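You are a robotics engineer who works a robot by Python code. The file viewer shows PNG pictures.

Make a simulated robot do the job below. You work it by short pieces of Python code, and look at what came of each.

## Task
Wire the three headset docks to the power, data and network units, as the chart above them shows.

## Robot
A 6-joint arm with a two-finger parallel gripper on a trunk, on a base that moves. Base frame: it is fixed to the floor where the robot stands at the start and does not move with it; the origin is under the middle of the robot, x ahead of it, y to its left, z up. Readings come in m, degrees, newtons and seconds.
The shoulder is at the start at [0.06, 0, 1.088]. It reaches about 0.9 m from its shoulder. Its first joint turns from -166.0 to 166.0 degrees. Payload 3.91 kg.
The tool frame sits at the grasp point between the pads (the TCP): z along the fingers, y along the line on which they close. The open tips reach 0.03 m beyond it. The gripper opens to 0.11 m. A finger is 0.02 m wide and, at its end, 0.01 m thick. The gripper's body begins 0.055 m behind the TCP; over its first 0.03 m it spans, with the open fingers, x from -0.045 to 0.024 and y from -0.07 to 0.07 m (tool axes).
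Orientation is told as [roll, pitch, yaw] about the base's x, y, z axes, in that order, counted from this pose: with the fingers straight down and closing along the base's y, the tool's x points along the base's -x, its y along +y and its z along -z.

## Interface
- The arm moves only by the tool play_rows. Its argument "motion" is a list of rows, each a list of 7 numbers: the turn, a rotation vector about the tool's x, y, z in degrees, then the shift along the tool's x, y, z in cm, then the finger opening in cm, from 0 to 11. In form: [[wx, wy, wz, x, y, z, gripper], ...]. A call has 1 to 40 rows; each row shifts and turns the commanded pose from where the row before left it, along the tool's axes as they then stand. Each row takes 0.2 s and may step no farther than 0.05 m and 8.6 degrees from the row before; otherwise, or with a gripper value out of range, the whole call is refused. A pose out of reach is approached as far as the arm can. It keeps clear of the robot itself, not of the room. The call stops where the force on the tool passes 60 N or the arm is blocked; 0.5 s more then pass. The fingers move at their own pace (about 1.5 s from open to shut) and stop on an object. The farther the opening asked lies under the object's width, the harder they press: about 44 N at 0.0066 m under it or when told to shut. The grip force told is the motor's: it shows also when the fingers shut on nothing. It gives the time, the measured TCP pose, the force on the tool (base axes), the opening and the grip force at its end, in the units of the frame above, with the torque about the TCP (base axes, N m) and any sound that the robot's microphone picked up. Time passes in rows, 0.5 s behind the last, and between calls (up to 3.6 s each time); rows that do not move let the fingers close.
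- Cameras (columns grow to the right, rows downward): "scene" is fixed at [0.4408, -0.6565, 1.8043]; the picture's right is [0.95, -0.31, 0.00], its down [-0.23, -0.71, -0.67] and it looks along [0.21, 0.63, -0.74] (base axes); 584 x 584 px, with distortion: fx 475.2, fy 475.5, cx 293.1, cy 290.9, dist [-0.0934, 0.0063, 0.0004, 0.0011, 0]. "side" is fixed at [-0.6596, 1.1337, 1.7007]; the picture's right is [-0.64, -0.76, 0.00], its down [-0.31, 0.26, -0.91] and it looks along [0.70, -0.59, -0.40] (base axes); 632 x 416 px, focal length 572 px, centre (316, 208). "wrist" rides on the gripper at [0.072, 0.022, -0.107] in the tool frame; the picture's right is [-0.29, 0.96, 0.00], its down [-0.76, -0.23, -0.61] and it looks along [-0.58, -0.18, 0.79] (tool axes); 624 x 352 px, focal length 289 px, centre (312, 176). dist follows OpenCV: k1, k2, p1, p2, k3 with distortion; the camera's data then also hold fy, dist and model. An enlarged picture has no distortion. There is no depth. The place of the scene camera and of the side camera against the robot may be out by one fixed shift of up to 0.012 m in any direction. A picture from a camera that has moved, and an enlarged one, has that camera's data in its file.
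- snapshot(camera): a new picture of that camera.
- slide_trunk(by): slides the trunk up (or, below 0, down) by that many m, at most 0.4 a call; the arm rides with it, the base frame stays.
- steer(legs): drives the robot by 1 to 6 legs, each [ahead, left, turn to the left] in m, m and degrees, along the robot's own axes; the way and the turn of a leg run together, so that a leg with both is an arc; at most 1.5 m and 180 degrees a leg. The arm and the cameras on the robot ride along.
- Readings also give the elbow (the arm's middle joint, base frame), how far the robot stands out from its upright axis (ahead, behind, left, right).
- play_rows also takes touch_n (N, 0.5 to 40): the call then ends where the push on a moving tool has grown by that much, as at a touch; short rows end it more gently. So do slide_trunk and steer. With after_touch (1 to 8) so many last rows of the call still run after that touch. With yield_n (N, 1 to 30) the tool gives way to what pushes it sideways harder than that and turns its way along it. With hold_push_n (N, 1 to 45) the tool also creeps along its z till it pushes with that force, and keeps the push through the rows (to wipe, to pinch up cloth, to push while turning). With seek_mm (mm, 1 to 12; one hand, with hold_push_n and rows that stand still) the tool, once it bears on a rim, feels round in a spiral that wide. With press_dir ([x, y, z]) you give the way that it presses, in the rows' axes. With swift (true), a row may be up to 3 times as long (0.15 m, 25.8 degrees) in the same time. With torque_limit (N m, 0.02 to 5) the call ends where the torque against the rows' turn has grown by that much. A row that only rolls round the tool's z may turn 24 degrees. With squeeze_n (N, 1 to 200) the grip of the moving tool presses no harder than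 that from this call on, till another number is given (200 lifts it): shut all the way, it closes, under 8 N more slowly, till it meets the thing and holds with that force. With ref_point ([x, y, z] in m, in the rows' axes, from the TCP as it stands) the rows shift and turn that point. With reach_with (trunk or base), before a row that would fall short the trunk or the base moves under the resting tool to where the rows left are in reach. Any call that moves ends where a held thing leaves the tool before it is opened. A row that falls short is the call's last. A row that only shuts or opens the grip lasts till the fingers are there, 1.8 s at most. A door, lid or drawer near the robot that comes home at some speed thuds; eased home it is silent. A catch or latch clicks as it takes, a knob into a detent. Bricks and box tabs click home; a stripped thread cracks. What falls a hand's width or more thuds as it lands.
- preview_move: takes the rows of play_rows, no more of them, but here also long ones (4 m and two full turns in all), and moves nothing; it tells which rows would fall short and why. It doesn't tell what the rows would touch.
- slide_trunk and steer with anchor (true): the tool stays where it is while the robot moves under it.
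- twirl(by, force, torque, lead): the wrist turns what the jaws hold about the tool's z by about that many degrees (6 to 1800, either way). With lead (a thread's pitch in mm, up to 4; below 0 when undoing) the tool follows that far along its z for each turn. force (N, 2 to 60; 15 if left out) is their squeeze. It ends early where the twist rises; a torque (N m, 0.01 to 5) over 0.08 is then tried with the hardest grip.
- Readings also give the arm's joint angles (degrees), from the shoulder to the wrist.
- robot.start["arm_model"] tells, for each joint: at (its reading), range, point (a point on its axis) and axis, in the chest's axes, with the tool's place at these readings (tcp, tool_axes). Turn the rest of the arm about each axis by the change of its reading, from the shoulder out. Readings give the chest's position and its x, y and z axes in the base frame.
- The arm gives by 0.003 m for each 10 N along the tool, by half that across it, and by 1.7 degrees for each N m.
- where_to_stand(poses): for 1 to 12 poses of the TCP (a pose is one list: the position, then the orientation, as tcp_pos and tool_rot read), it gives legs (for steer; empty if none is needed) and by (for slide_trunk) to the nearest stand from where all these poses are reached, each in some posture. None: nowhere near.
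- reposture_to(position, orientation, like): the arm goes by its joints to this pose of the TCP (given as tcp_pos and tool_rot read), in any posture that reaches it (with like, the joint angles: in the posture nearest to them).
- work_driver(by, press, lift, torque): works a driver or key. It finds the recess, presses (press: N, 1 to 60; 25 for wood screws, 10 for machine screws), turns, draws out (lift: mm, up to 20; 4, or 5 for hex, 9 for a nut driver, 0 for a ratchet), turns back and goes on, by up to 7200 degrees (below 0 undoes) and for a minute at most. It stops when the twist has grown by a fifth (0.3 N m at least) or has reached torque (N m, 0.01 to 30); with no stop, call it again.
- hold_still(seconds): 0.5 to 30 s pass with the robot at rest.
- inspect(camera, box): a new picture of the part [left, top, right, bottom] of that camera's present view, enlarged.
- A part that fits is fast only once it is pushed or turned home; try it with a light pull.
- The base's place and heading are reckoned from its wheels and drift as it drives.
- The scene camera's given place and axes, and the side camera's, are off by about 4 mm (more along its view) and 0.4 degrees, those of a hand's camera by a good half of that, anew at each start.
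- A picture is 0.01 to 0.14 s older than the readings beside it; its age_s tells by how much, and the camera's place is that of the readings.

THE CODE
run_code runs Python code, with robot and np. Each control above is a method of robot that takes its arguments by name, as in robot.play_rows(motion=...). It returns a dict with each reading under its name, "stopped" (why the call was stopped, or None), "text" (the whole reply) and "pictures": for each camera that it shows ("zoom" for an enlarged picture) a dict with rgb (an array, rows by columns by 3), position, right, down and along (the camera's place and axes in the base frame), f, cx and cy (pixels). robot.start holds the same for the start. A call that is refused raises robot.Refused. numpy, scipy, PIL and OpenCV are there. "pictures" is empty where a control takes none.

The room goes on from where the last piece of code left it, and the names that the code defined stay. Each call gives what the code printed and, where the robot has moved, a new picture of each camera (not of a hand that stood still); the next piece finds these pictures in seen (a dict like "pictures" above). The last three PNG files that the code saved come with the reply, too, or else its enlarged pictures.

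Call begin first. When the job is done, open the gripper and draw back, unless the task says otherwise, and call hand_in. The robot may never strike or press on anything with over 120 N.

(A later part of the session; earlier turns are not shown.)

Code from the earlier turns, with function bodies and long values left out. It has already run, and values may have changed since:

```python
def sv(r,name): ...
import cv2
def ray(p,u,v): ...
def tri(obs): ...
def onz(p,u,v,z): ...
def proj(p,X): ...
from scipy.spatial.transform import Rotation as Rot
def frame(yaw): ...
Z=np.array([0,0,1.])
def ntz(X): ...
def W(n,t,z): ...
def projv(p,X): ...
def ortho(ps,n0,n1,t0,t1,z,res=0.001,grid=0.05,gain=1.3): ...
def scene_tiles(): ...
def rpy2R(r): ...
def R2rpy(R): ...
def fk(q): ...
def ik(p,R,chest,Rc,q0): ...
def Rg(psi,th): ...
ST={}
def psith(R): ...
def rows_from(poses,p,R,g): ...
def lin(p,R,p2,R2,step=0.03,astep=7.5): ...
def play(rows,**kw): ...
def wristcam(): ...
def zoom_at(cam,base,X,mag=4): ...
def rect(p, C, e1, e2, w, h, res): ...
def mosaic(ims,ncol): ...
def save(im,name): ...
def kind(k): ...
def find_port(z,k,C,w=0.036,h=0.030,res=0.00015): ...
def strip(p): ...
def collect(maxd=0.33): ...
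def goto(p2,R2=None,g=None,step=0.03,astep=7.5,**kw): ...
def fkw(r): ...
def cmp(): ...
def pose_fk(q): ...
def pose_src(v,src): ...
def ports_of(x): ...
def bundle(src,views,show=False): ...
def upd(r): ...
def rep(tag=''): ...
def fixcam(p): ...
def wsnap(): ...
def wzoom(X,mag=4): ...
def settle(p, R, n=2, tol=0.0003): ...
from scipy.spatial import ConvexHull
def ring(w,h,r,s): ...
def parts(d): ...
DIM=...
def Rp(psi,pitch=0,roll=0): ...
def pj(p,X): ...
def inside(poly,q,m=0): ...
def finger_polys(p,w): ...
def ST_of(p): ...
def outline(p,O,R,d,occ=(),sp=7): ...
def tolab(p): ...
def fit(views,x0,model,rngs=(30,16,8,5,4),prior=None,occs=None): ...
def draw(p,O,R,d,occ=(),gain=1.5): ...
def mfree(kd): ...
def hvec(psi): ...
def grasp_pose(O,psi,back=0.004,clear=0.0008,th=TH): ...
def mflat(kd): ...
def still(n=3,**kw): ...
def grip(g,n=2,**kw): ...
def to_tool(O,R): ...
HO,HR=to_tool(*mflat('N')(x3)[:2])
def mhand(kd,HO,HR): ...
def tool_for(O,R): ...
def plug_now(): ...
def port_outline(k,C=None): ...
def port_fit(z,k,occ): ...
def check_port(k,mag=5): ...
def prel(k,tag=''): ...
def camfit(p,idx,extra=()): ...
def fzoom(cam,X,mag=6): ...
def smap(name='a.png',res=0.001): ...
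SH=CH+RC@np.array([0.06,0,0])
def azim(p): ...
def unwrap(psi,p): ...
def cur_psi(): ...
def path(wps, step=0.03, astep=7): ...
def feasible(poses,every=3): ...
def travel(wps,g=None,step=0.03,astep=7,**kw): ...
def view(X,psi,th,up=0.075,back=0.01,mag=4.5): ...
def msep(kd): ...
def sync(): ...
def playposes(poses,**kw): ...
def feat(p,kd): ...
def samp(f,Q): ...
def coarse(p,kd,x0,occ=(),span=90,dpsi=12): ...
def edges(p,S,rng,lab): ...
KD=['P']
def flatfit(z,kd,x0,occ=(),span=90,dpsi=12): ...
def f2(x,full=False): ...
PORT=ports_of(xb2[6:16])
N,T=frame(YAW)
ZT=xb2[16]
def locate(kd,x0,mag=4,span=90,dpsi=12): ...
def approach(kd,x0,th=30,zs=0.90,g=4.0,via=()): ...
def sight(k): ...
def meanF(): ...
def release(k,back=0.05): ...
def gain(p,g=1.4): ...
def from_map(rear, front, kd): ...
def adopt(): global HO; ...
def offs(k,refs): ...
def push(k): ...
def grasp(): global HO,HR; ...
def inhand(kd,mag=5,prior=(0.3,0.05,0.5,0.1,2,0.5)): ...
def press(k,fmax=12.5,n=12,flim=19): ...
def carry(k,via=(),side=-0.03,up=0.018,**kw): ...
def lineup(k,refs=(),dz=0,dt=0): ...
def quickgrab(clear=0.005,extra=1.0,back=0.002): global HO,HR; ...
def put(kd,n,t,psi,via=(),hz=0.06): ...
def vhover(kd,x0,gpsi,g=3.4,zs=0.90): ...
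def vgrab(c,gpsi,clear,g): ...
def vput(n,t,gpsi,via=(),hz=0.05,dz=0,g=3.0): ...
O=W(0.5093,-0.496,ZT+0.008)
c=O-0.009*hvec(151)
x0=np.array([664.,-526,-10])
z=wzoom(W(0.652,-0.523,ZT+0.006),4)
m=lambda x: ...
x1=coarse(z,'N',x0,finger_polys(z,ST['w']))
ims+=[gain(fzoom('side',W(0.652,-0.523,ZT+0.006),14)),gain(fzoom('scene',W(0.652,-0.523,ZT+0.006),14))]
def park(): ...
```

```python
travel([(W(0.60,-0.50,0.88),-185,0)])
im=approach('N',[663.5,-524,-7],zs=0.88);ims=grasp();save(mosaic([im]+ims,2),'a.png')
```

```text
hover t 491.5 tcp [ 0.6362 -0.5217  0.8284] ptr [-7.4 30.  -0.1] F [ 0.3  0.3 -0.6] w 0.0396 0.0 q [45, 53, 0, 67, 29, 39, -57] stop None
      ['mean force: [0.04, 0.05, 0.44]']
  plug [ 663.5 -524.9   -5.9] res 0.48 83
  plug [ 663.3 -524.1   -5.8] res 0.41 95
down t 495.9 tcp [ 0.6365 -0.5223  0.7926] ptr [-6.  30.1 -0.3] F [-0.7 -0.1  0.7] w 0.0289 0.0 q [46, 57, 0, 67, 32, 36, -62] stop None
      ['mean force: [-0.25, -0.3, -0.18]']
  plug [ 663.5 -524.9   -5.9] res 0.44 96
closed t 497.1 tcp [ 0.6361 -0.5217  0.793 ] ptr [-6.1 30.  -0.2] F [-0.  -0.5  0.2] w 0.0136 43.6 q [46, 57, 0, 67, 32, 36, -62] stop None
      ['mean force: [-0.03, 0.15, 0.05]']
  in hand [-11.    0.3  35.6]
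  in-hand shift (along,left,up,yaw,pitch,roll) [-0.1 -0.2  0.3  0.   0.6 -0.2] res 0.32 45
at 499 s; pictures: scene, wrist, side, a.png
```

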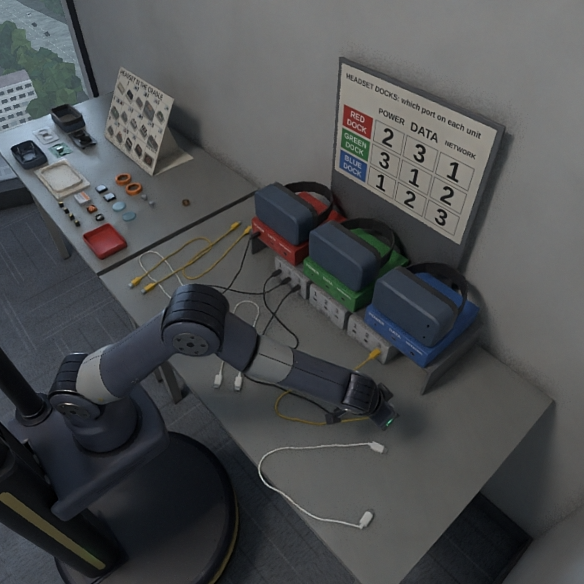

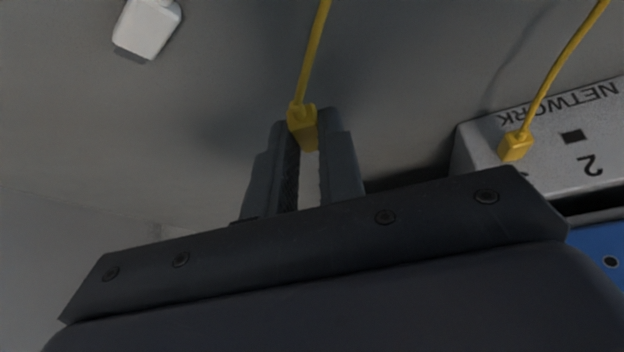

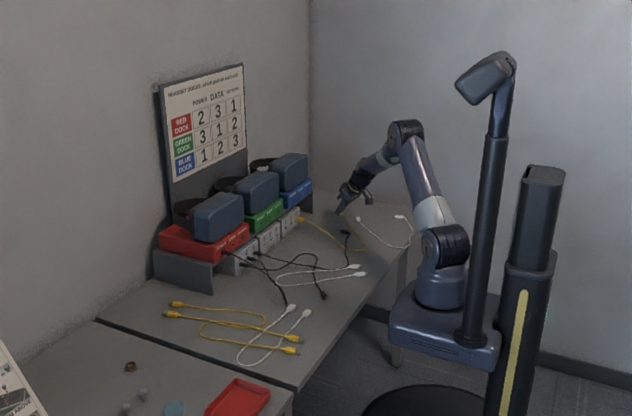

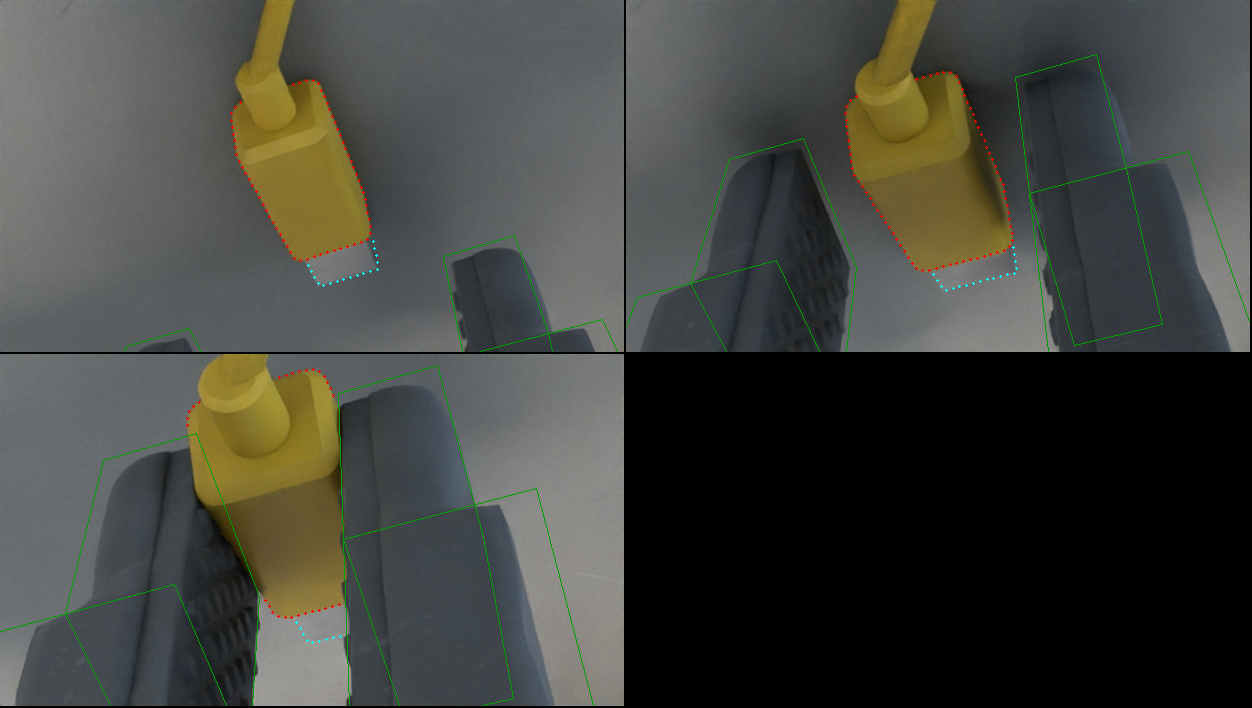

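```python
adopt()
def lineup(k,refs=(),dz=0,dt=0):
    kd=kind(k);C=PORT[k]+ST['d']+dz*0.001*Z+dt*0.001*T
    p,R=tool_for(C-0.045*N+0.015*Z,Rp(0));goto(p,R,step=0.01)
    p,R=tool_for(C-0.03*N,Rp(0));goto(p,R,step=0.008,touch_n=5)
    p,R=tool_for(C-(DIM[kd]['Ln']/1000+0.0045)*N,Rp(0));goto(p,R,step=0.006,touch_n=5);still(3);e=prel(k,'lined')
    xh,z,im=inhand(kd)
    for i in range(3 if refs else 1):
        if refs: e=offs(k,refs)-np.array([0,dt,dz])
        else: e=e-0.5*ntz(ST['d'])*1000-np.array([0,dt,dz])
        if np.isnan(e).any() or np.hypot(e[1],e[2])<0.45 or np.hypot(e[1],e[2])>3: break
        goto(ST['cp']-0.65*(e[1]*T+e[2]*Z)*0.001);still(3)
    return im
travel([(W(0.60,-0.52,0.95),-15,25),(W(0.54,-0.56,1.16),-35,30),(W(0.62,-0.66,1.05),-45,42),(W(0.67,-0.69,0.92),-45,42),(W(0.67,-0.60,0.93),-15,32)],step=0.012,astep=4,touch_n=4);rep()
k='BN';carry(k,touch_n=4);im0=sight(k);im1=lineup(k,['BD']);ims=[im0,im1,check_port(k)[1]]
ok=push(k)
if ok: ims.append(release(k));park();smap()
save(mosaic(ims,2),'b.png')
```

```text
t 529.9 tcp [ 0.6709 -0.6     0.9315] ptr [-15.   32.2  -0.3] F [ 0.2  0.6 -0.3] w 0.0136 43.9 q [48, 56, 0, 42, 20, 55, -40] stop None
at port t 536.8 tcp [ 0.688  -0.5223  0.9293] ptr [ 0.  29.9  0.1] F [ 0.8 -0.1 -0.1] w 0.0136 44.2 q [43, 53, 0, 48, 23, 58, -51] stop None
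      ['mean force: [0.42, 0.39, -0.14]']
  port BN seen-model mm [-0.    1.11  0.49] area 115.1
lined plug-port mm [-16.9   0.7  -0.2] F [0.8 0.3 0.8] M [-0.   -0.03 -0.01] w 0.0136 ['mean force: [-0.2, 0.33, -0.46]']
  in-hand shift (along,left,up,yaw,pitch,roll) [-0.1  0.   0.2  0.   1.7  0. ] res 0.43 43
  ref BD [0.   0.11 0.59]
  plug - port by sight [-16.92   0.55  -0.81] ptr [-0.  29.9 -0. ]
  ref BD [-0.   -0.21  0.17]
  plug - port by sight [-16.73   0.84   0.19] ptr [-0.  29.9 -0. ]
  ref BD [0.   0.21 0.09]
  plug - port by sight [-17.11  -0.59   0.22] ptr [-0.  29.9  0. ]
port BN seen minus model (left,up) mm None 0 plug-port [-17.1  -0.4   0.3]
  RESYNC stopped in row 12: the force on the tool changed by as much  [-0.0026 -0.0002  0.    ] 0.6
in plug-port mm [-5.7  0.4  0.5] F [-0.6 -1.4  0. ] M [-0.04  0.01 -0.01] w 0.0136 ['stopped in row 12: the force on the tool changed by as much as was asked; the commanded po']
   -5.3mm -5/1/-0N | -4.4mm -6/0/0N | -3.0mm -9/1/-0N | -1.6mm -9/1/0N | -0.4mm -8/-0/-0N SNAP | 1.4mm -10/1/0N | 1.5mm -13/1/1N
pull plug-port mm [-0.4  0.2  0.5] F [3.4 0.1 0.5] M [-0.02 -0.05 -0.01] w 0.0136 ['mean force: [3.23, 1.4, -0.16]']
at 564 s; pictures: scene, wrist, side, a.png, b.png
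```

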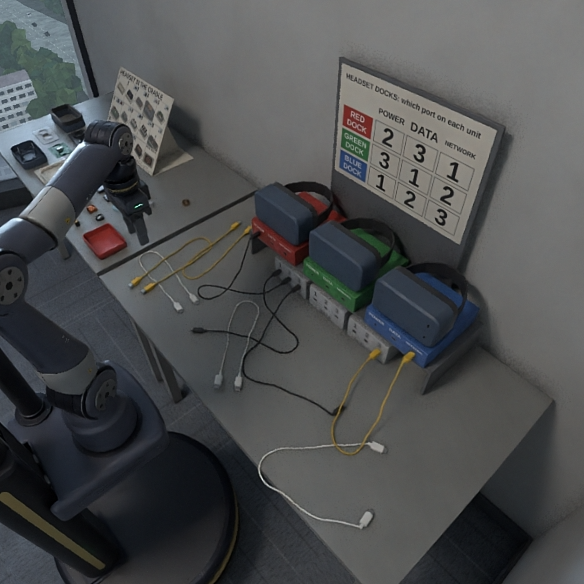

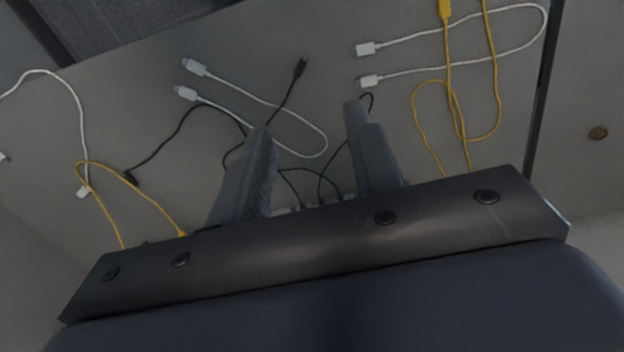

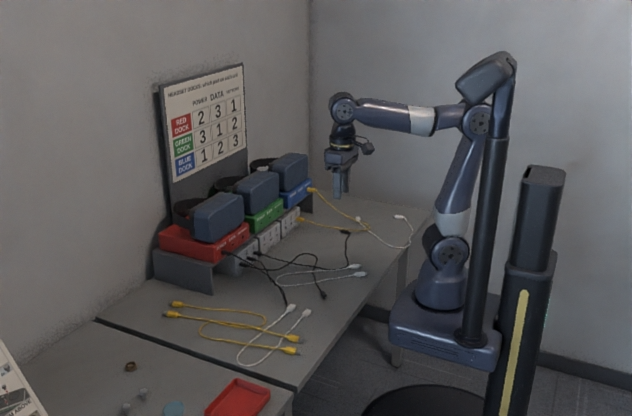

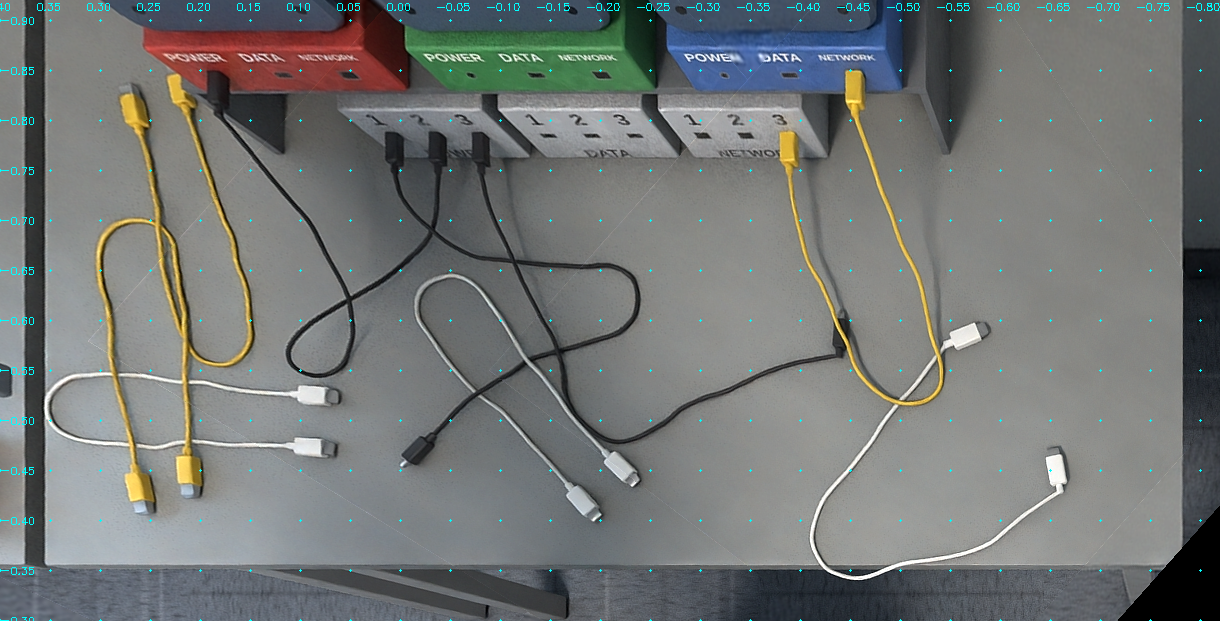

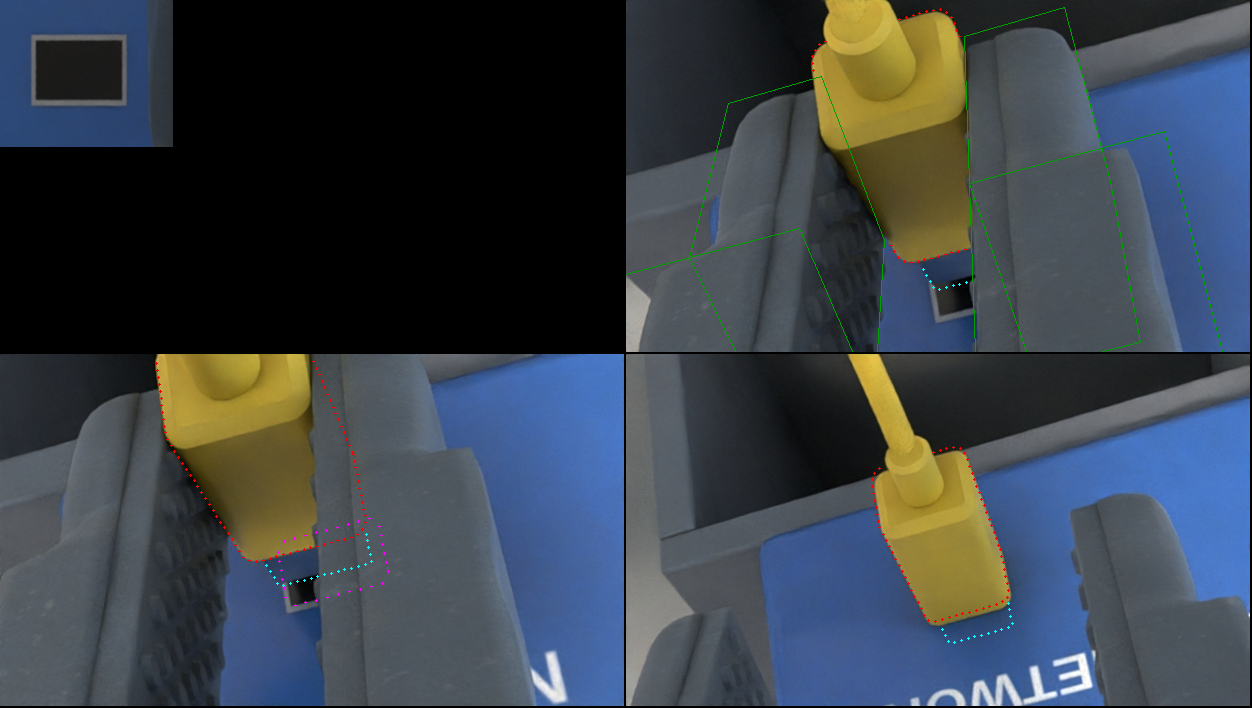

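```python
c=W(0.560,-0.385,ZT+0.002)
travel([(W(0.55,-0.38,0.95),-81,0),(W(0.56,-0.385,ZT+0.07),-81,0)],g=2.4);still();sync();rep()
z=wzoom(c,3);im,X=rect(z,c,-T,N,0.12,0.06,0.0002);im=np.clip(im*1.5,0,255).astype(np.uint8);cv2.drawMarker(im,(300,150),(255,0,0),0,20);save(im,'a.png')
```

```text
t 570.8 tcp [ 0.561  -0.3836  0.8309] ptr [-81.1   0.2   0.1] F [0.8 0.8 0.2] w 0.0238 0.0 q [33, 43, 0, 80, 0, 56, 49] stop None
      ['mean force: [0.23, 0.16, 0.1]']
at 571 s; pictures: scene, wrist, side, a.png
```

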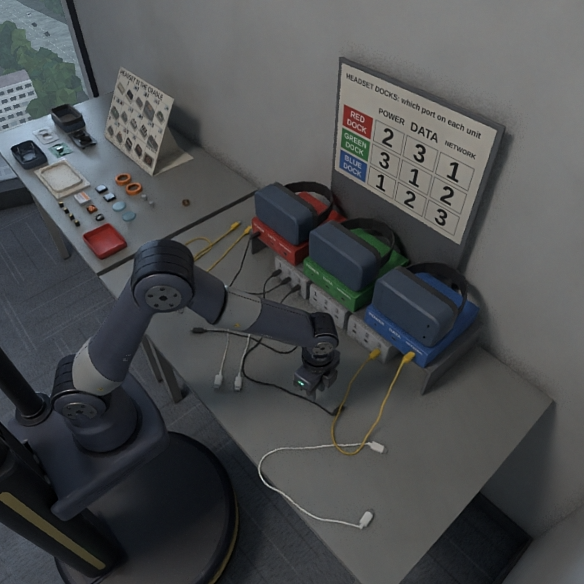

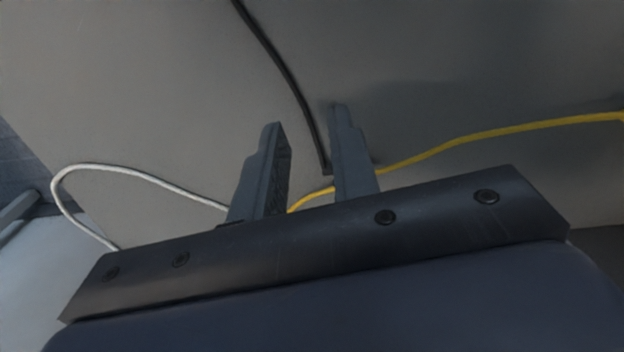

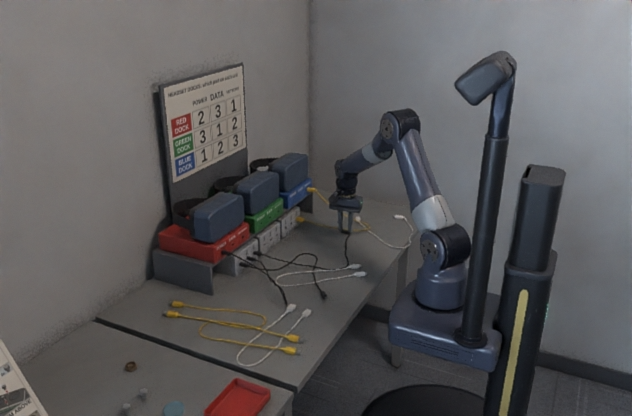

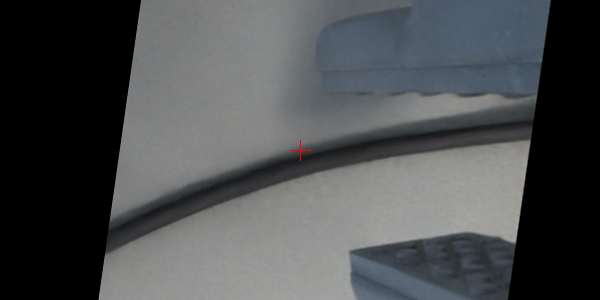

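```python
vgrab(W(0.5595,-0.396,ZT),-79,0.0003,1.8);save(gain(wzoom(c,2.5)),'b.png')
print(ST['w'])
assert ST['w']>0.001
travel([(W(0.545,-0.385,0.796),-75,0),(W(0.50,-0.35,0.80),-70,0),(W(0.47,-0.335,0.80),-80,0)],step=0.006,astep=3,touch_n=4);rep()
save(gain(fzoom('side',W(0.5,-0.38,ZT),6)),'a.png')
```

```text
down t 574.7 tcp [ 0.5591 -0.395   0.7913] ptr [-79.1   0.2   0. ] F [-0.7 -0.   0.4] w 0.0177 0.1 q [34, 48, 0, 80, 0, 52, 46] stop None
closed t 576.0 tcp [ 0.5584 -0.3956  0.7909] ptr [-79.1   0.1  -0.1] F [ 0.2 -1.  -0.2] w 0.0024 44.3 q [34, 48, 0, 80, 0, 52, 46] stop None
      ['mean force: [-0.26, 0.13, 0.1]']
0.0024
 t 580.9 tcp [ 0.47   -0.3349  0.7997] ptr [-80.    0.1   0. ] F [ 0.4 -0.1 -0.3] w 0.0024 44.0 q [34, 35, 0, 103, 0, 42, 47] stop None
at 581 s; pictures: scene, wrist, side, b.png, a.png
```

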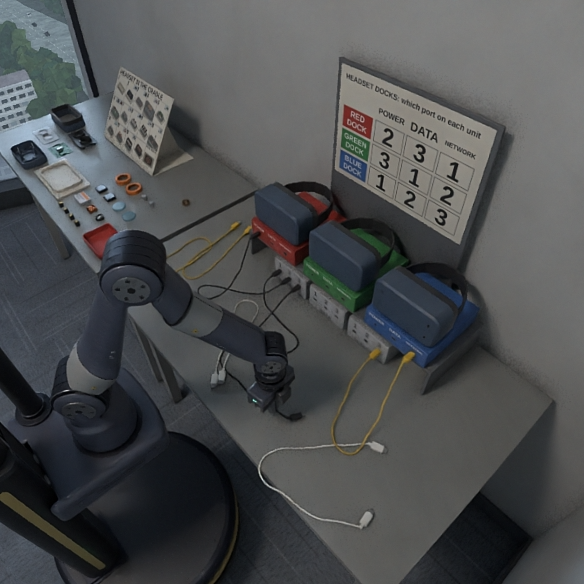

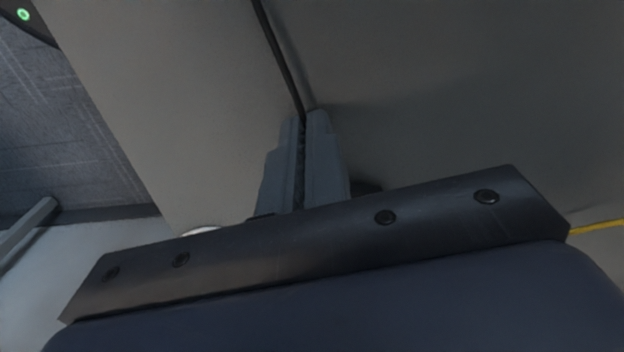

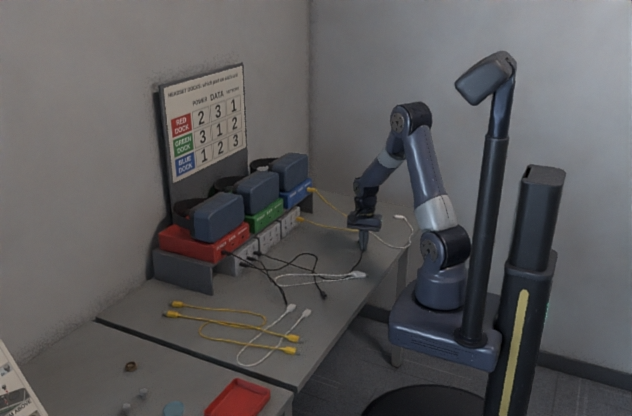

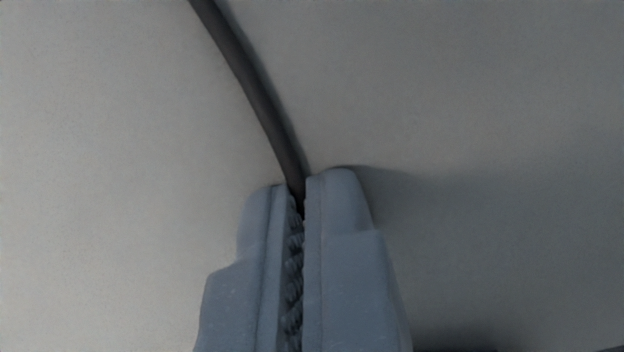

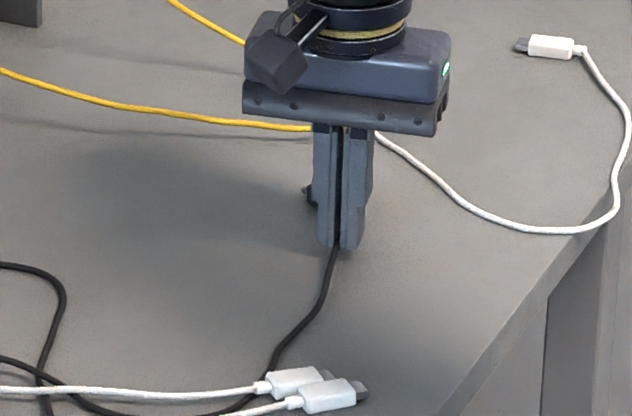

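```python
travel([(W(0.455,-0.362,0.797),-85,0),(W(0.455,-0.362,0.7925),-85,0)],step=0.006,astep=3,touch_n=4)
grip(1.6,3);goto(ST['cp']+0.05*Z,step=0.012);park();smap();
save(gain(fzoom('scene',W(0.5,-0.2,ZT),4.5)),'b.png')
```

```text
at 589 s; pictures: scene, wrist, side, a.png, b.png
```

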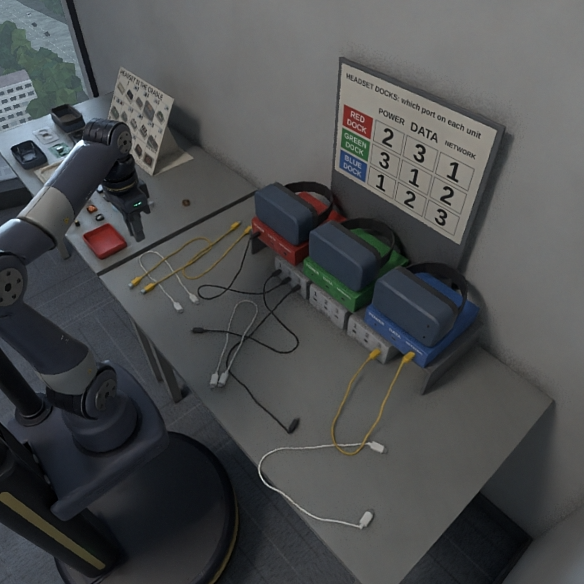

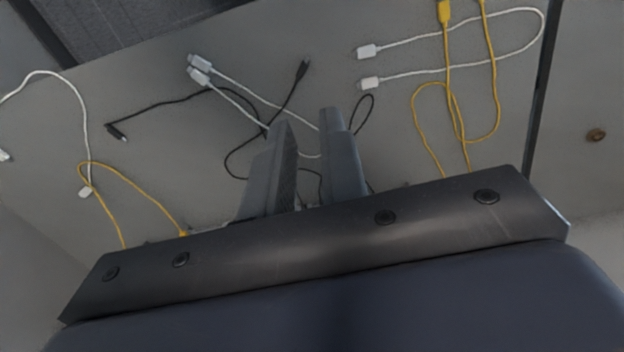

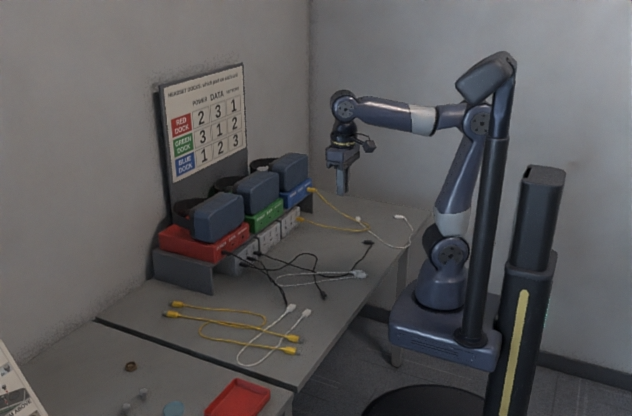

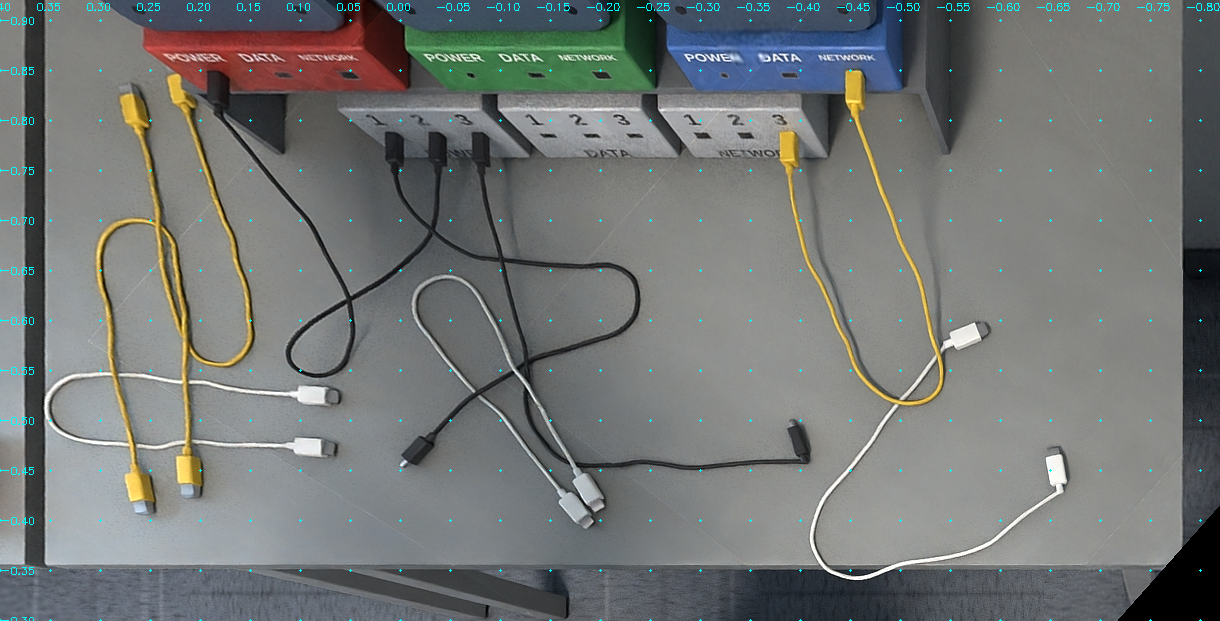

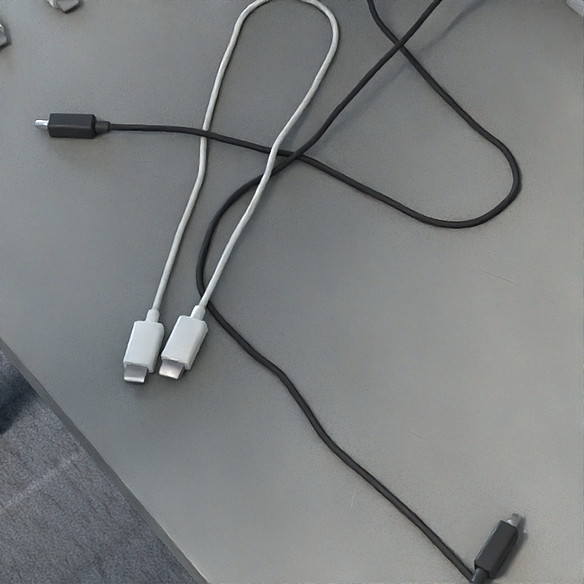

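```python
def cable_hover(n,t,psi,g=2.0,zs=0.93):
    c=W(n,t,ZT+0.003);ps=unwrap(psi,c+0.1*hvec(psi));c0=ST['cp'].copy();ps0,th0=cur_psi();c0[2]=max(c0[2],zs)
    travel([(c0,ps0,min(th0,10)),(W(n,t,zs),ps,0),(W(n,t,ZT+0.07),ps,0)],g=g);still();sync();rep()
    z=wzoom(c,2.5);im,X=rect(z,c,-T,N,0.1,0.1,0.0002);im=np.clip(im*1.4,0,255).astype(np.uint8);cv2.drawMarker(im,(250,250),(255,0,0),0,20);return im
save(cable_hover(0.452,-0.142,-143),'a.png')
```

```text
t 596.6 tcp [ 0.4523 -0.1415  0.8301] ptr [-142.9   -0.    -0.2] F [ 0.6  0.1 -1.1] w 0.0204 0.0 q [4, 22, 0, 117, 0, 41, 139] stop None
      ['mean force: [-0.14, 0.34, 0.11]']
at 597 s; pictures: scene, wrist, side, a.png
```

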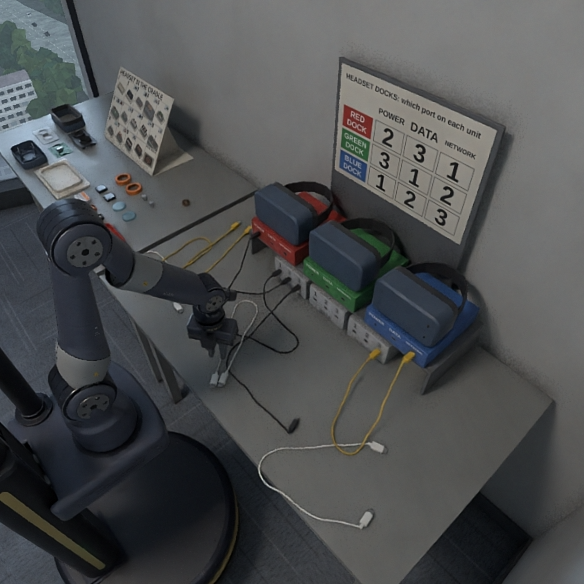

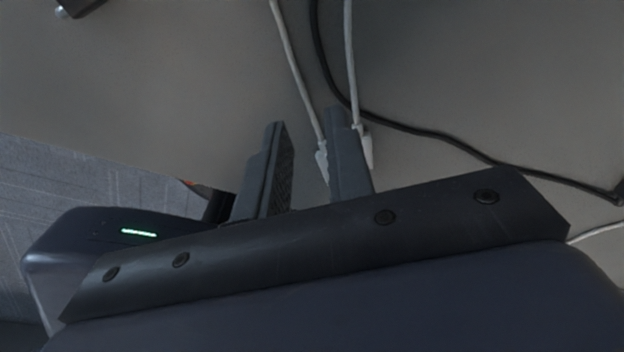

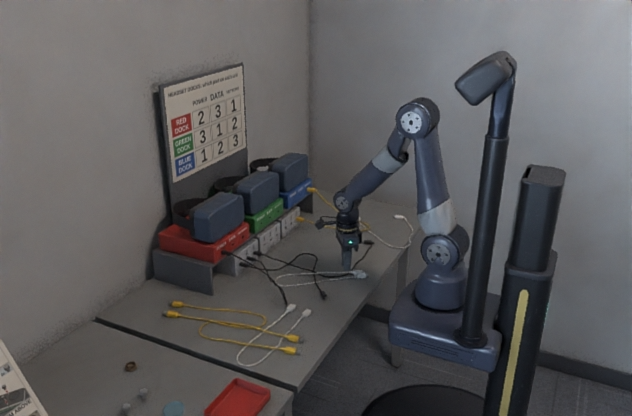

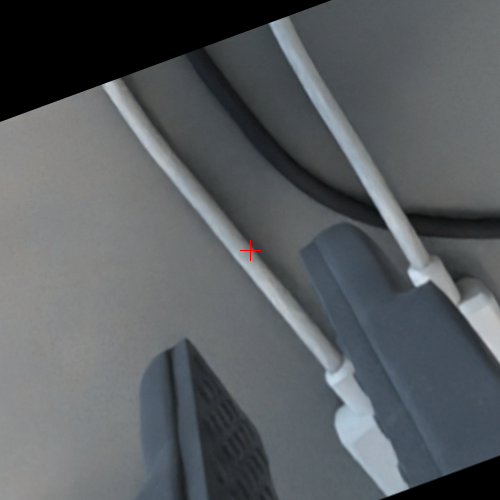

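```python
vgrab(W(0.4455,-0.1455,ZT),-144,0.0005,1.1)
assert 0.001<ST['w']<0.006
travel([(W(0.447,-0.13,0.7945),-147,0),(W(0.445,-0.085,0.7945),-155,0),(W(0.445,-0.085,0.7925),-155,0)],step=0.005,astep=3,touch_n=4)
grip(1.4,3);goto(ST['cp']+0.05*Z,step=0.012)
x0=from_map((581,478),(597,502),'D');print(x0)
im=approach('D',x0,zs=0.88);save(mosaic([im,gain(fzoom('side',W(0.43,-0.17,ZT),9))],2),'a.png')
```

```text
down t 600.3 tcp [ 0.446  -0.1455  0.792 ] ptr [-144.3   -0.2    0.4] F [ 0.6 -0.7 -0.6] w 0.0105 0.1 q [5, 28, 0, 120, 0, 33, 140] stop None
closed t 601.4 tcp [ 0.4447 -0.1461  0.7912] ptr [-144.3    0.     0.3] F [0.2 0.1 1. ] w 0.002 44.0 q [5, 28, 0, 120, 0, 33, 140] stop None
      ['mean force: [0.25, 0.17, -0.26]']
[ 418.6009 -196.5994 -146.3099]
hover t 610.6 tcp [ 0.442  -0.1817  0.8278] ptr [-146.6   29.9    0.1] F [ 0.6 -0.4  0.3] w 0.0402 0.1 q [1, 34, 0, 104, -18, 68, 156] stop None
      ['mean force: [0.12, 0.29, 0.27]']
  plug [ 419.2 -194.  -148.8] res 0.53 80
at 611 s; pictures: scene, wrist, side, a.png
```

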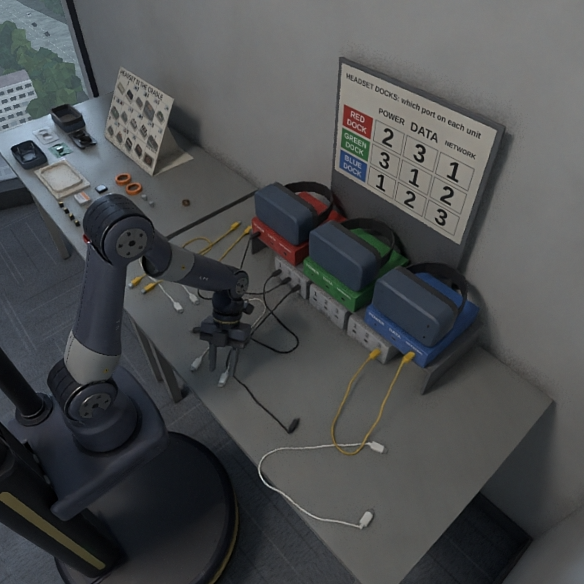

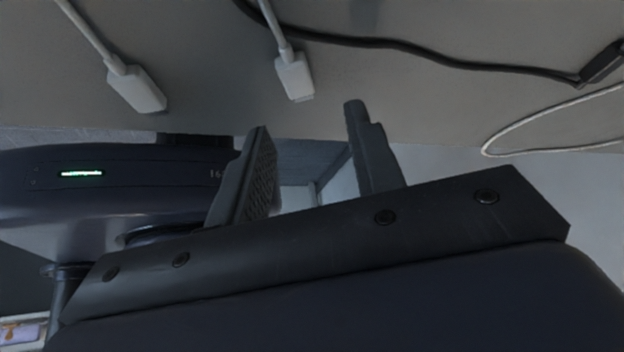

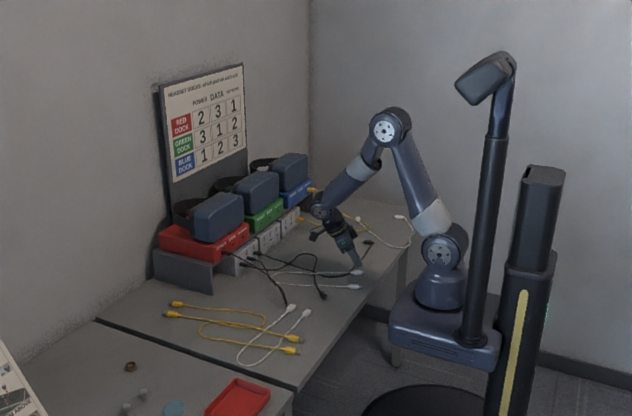

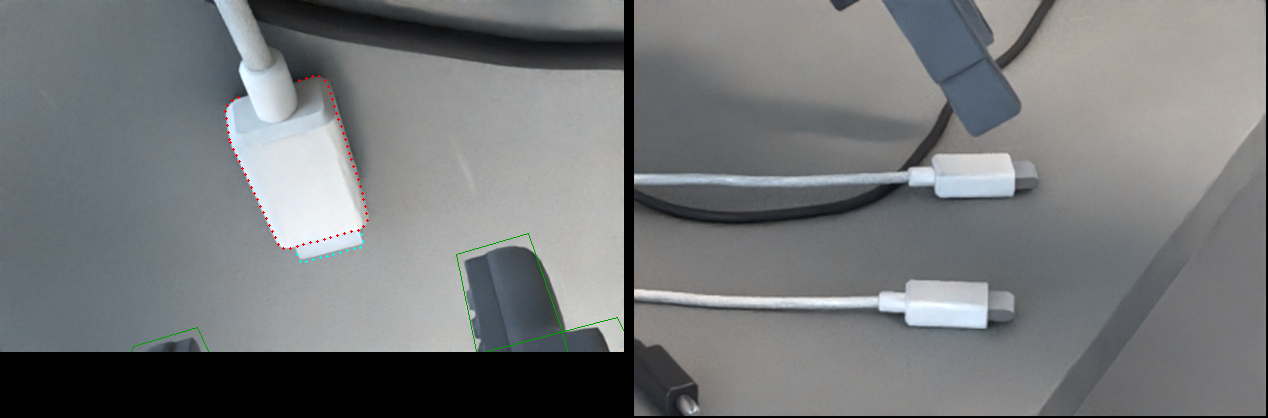

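```python
ims=grasp();save(mosaic(ims,2),'a.png')
save(gain(fzoom('side',plug_now()[0],12)),'b.png')
```

```text
plug [ 419.  -194.1 -149.1] res 0.55 82
down t 614.8 tcp [ 0.4426 -0.1793  0.7927] ptr [-149.2   30.1    0.1] F [-1.  -0.2 -0.4] w 0.0304 0.0 q [1, 40, 0, 104, -17, 64, 160] stop None
      ['mean force: [-0.05, 0.44, -0.34]']
  plug [ 419.8 -194.6 -147.7] res 0.64 79
closed t 616.3 tcp [ 0.4425 -0.1794  0.7934] ptr [-149.2   30.1    0.1] F [-0.2  1.  -0.5] w 0.0159 44.1 q [1, 40, 0, 104, -17, 64, 160] stop None
      ['mean force: [-0.13, -0.12, 0.09]']
  in hand [-10.6   0.3  37.2]
  in-hand shift (along,left,up,yaw,pitch,roll) [-2.2 -0.   1.6  0.   0.6  0.1] res 0.12 35
at 618 s; pictures: scene, wrist, side, a.png, b.png
```

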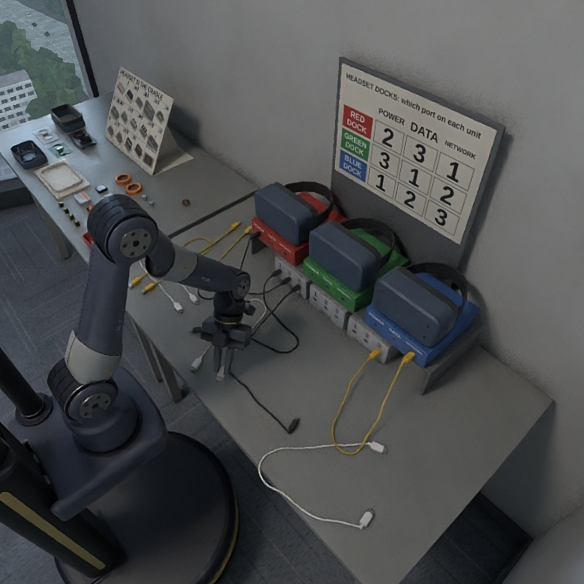

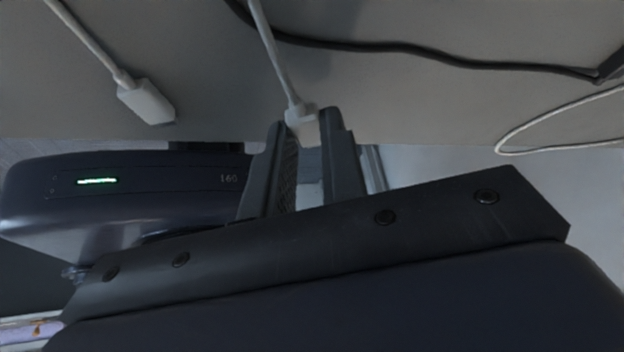

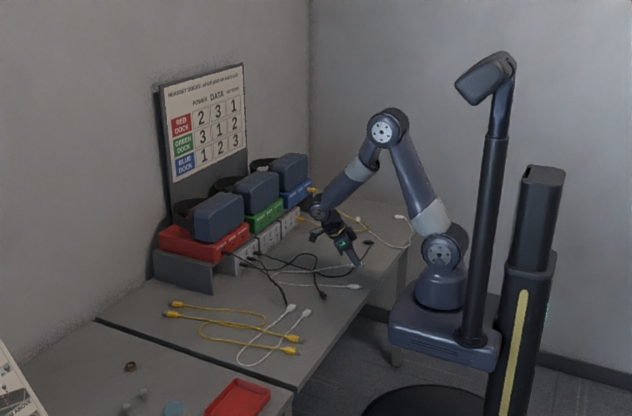

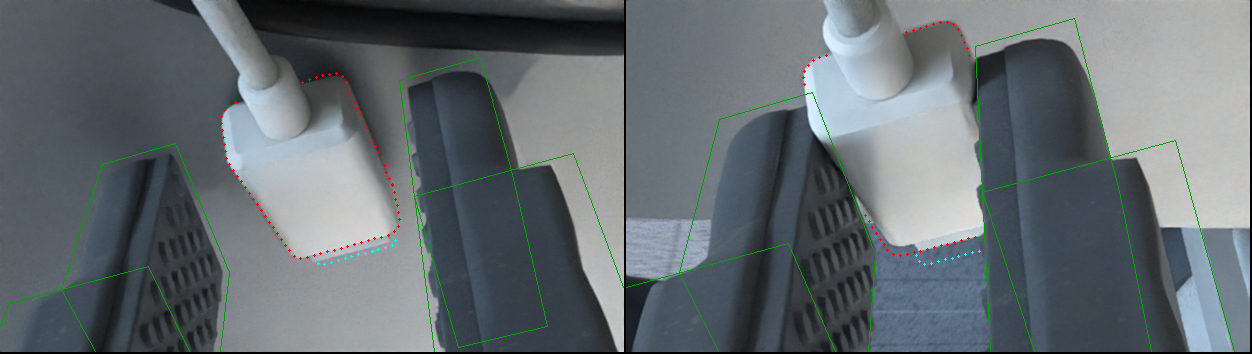

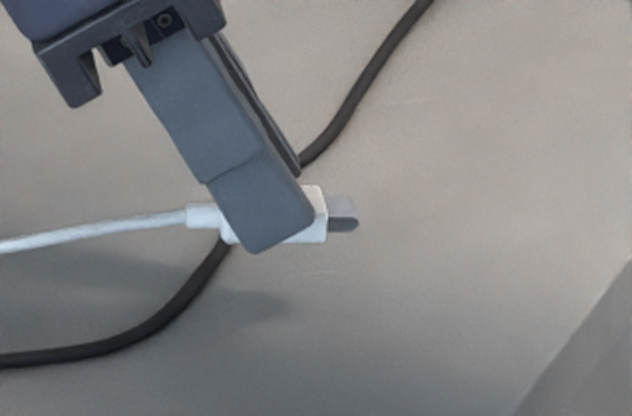

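```python
_outline0=outline
def outline(p,O,R,d,occ=(),sp=7):
    Sx,po=_outline0(p,O,R,d,occ,sp)
    if d['w']>16: Sx=[s for s in Sx if not(s[0]==0 and inside(po[1],s[4],3))]
    return Sx,po
xh,z,im=inhand('D',6,prior=(0.5,0.05,0.7,0.1,4,0.5))
zs_=fzoom('side',plug_now()[0]-0.01*plug_now()[1][:,0],16);O,R=plug_now()
im2=gain(zs_,1.1)
for x in parts(DIM['D'])[:2]:
    q=pj(zs_,O+x@R.T);cv2.polylines(im2,[np.round(q[ConvexHull(q).vertices]).astype(np.int32)],True,(255,0,0),1)
for o in finger_polys({**zs_},0.0159) if False else []: pass
for s_ in (1,-1):
    X=np.array([[x,s_*(0.008+y),z_] for x in(-0.01,0.01) for y in (0,0.01) for z_ in (0.03,0)]);q=pj(zs_,ST['p']+X@ST['R'].T);cv2.polylines(im2,[np.round(q[ConvexHull(q).vertices]).astype(np.int32)],True,(0,255,0),1)
save(mosaic([im,im2],2),'a.png')
```

```text
in-hand shift (along,left,up,yaw,pitch,roll) [-2.2 -0.   0.1  0.  -3.  -0.1] res 0.2 41
at 618 s; pictures: a.png
```

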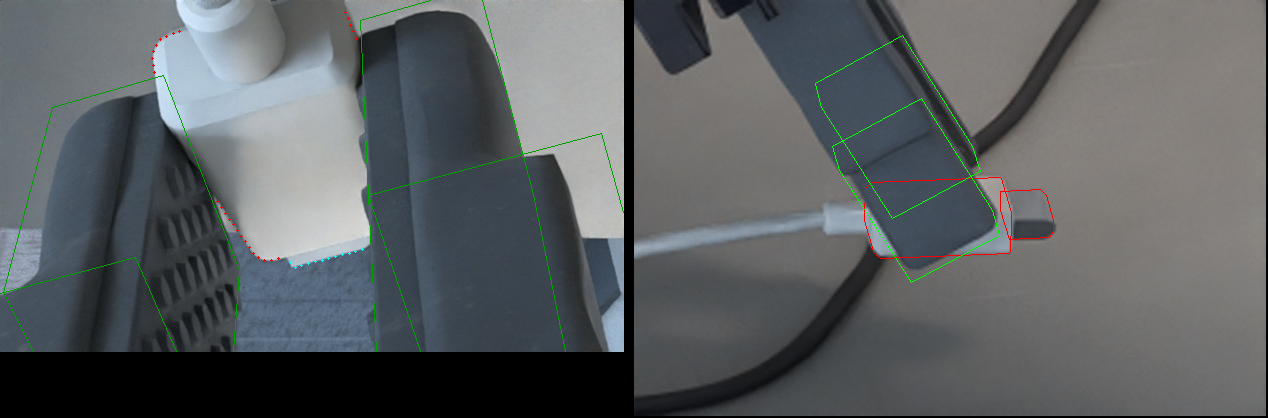

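```python
HR=HR@Rot.from_euler('Y',2.5,degrees=True).as_matrix();HO=HO+HR@np.array([-0.0006,0,0.0002])
print('pitch',np.degrees(np.arcsin(plug_now()[1][2,0])))
travel([(W(0.47,-0.18,0.90),-140,20),(W(0.56,-0.18,0.95),-60,15)],step=0.012,astep=4,touch_n=4);rep()
k='D1';carry(k,touch_n=4);im0=sight(k);im1=lineup(k,['D2']);ims=[im0,im1,check_port(k)[1]]
ok=push(k)
if ok: ims.append(release(k));park();smap()
save(mosaic(ims,2),'b.png')
```

```text
pitch -2.3033095121870444
 t 625.9 tcp [ 0.5596 -0.1794  0.9507] ptr [-59.9  15.3   0. ] F [-0.9  0.   0. ] w 0.0158 43.5 q [2, 19, 0, 95, -15, 59, 65] stop None
at port t 635.4 tcp [ 0.6856 -0.1975  0.8438] ptr [-0.2 32.6 -0.1] F [-0.4 -0.8 -0.5] w 0.0158 44.2 q [10, 39, 0, 93, 18, 17, -26] stop None
      ['mean force: [0.01, -0.53, -0.05]']
  port D1 seen-model mm [-0.    0.11 -0.08] area 75.5
lined plug-port mm [-13.8   0.2   0.4] F [-0.2 -0.6 -0.5] M [-0.01  0.03 -0.06] w 0.0158 ['mean force: [-0.16, -0.09, 0.03]']
  in-hand shift (along,left,up,yaw,pitch,roll) [-1.9  0.  -0.1 -0.3 -0.3 -0.2] res 0.38 42
numpy/_core/fromnumeric.py:3860: RuntimeWarning: Mean of empty slice.
  return _methods._mean(a, axis=axis, dtype=dtype,
numpy/_core/_methods.py:144: RuntimeWarning: invalid value encountered in scalar divide
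  ret = ret.dtype.type(ret / rcount)
  plug - port by sight [nan nan nan] ptr [ 0.3 32.3  0.1]
port D1 seen minus model (left,up) mm [-0.44  0.34] [3. 3.] plug-port [-13.8   0.2   0.4]
  RESYNC stopped in row 10: the force on the tool changed by as much  [-0.0036  0.0001  0.0006] 0.3
in plug-port mm [-6.3  0.4  0.5] F [0.9 0.4 2. ] M [-0.04 -0.1   0.01] w 0.0159 ['stopped in row 10: the force on the tool changed by as much as was asked; the commanded po']
   -5.8mm -2/-0/3N | -5.4mm -4/-1/3N | -4.8mm -7/-1/3N | -4.4mm -10/1/3N | -1.9mm -8/1/3N | -0.3mm -8/0/2N SNAP | 0.4mm -10/0/3N | 0.5mm -12/0/4N | 1.3mm -16/0/5N
pull plug-port mm [-0.4  0.5  0.5] F [5.3 0.6 2.6] M [-0.01 -0.18 -0.04] w 0.0159 ['mean force: [4.83, 0.7, 1.73]']
at 659 s; pictures: scene, wrist, side, a.png, b.png
```

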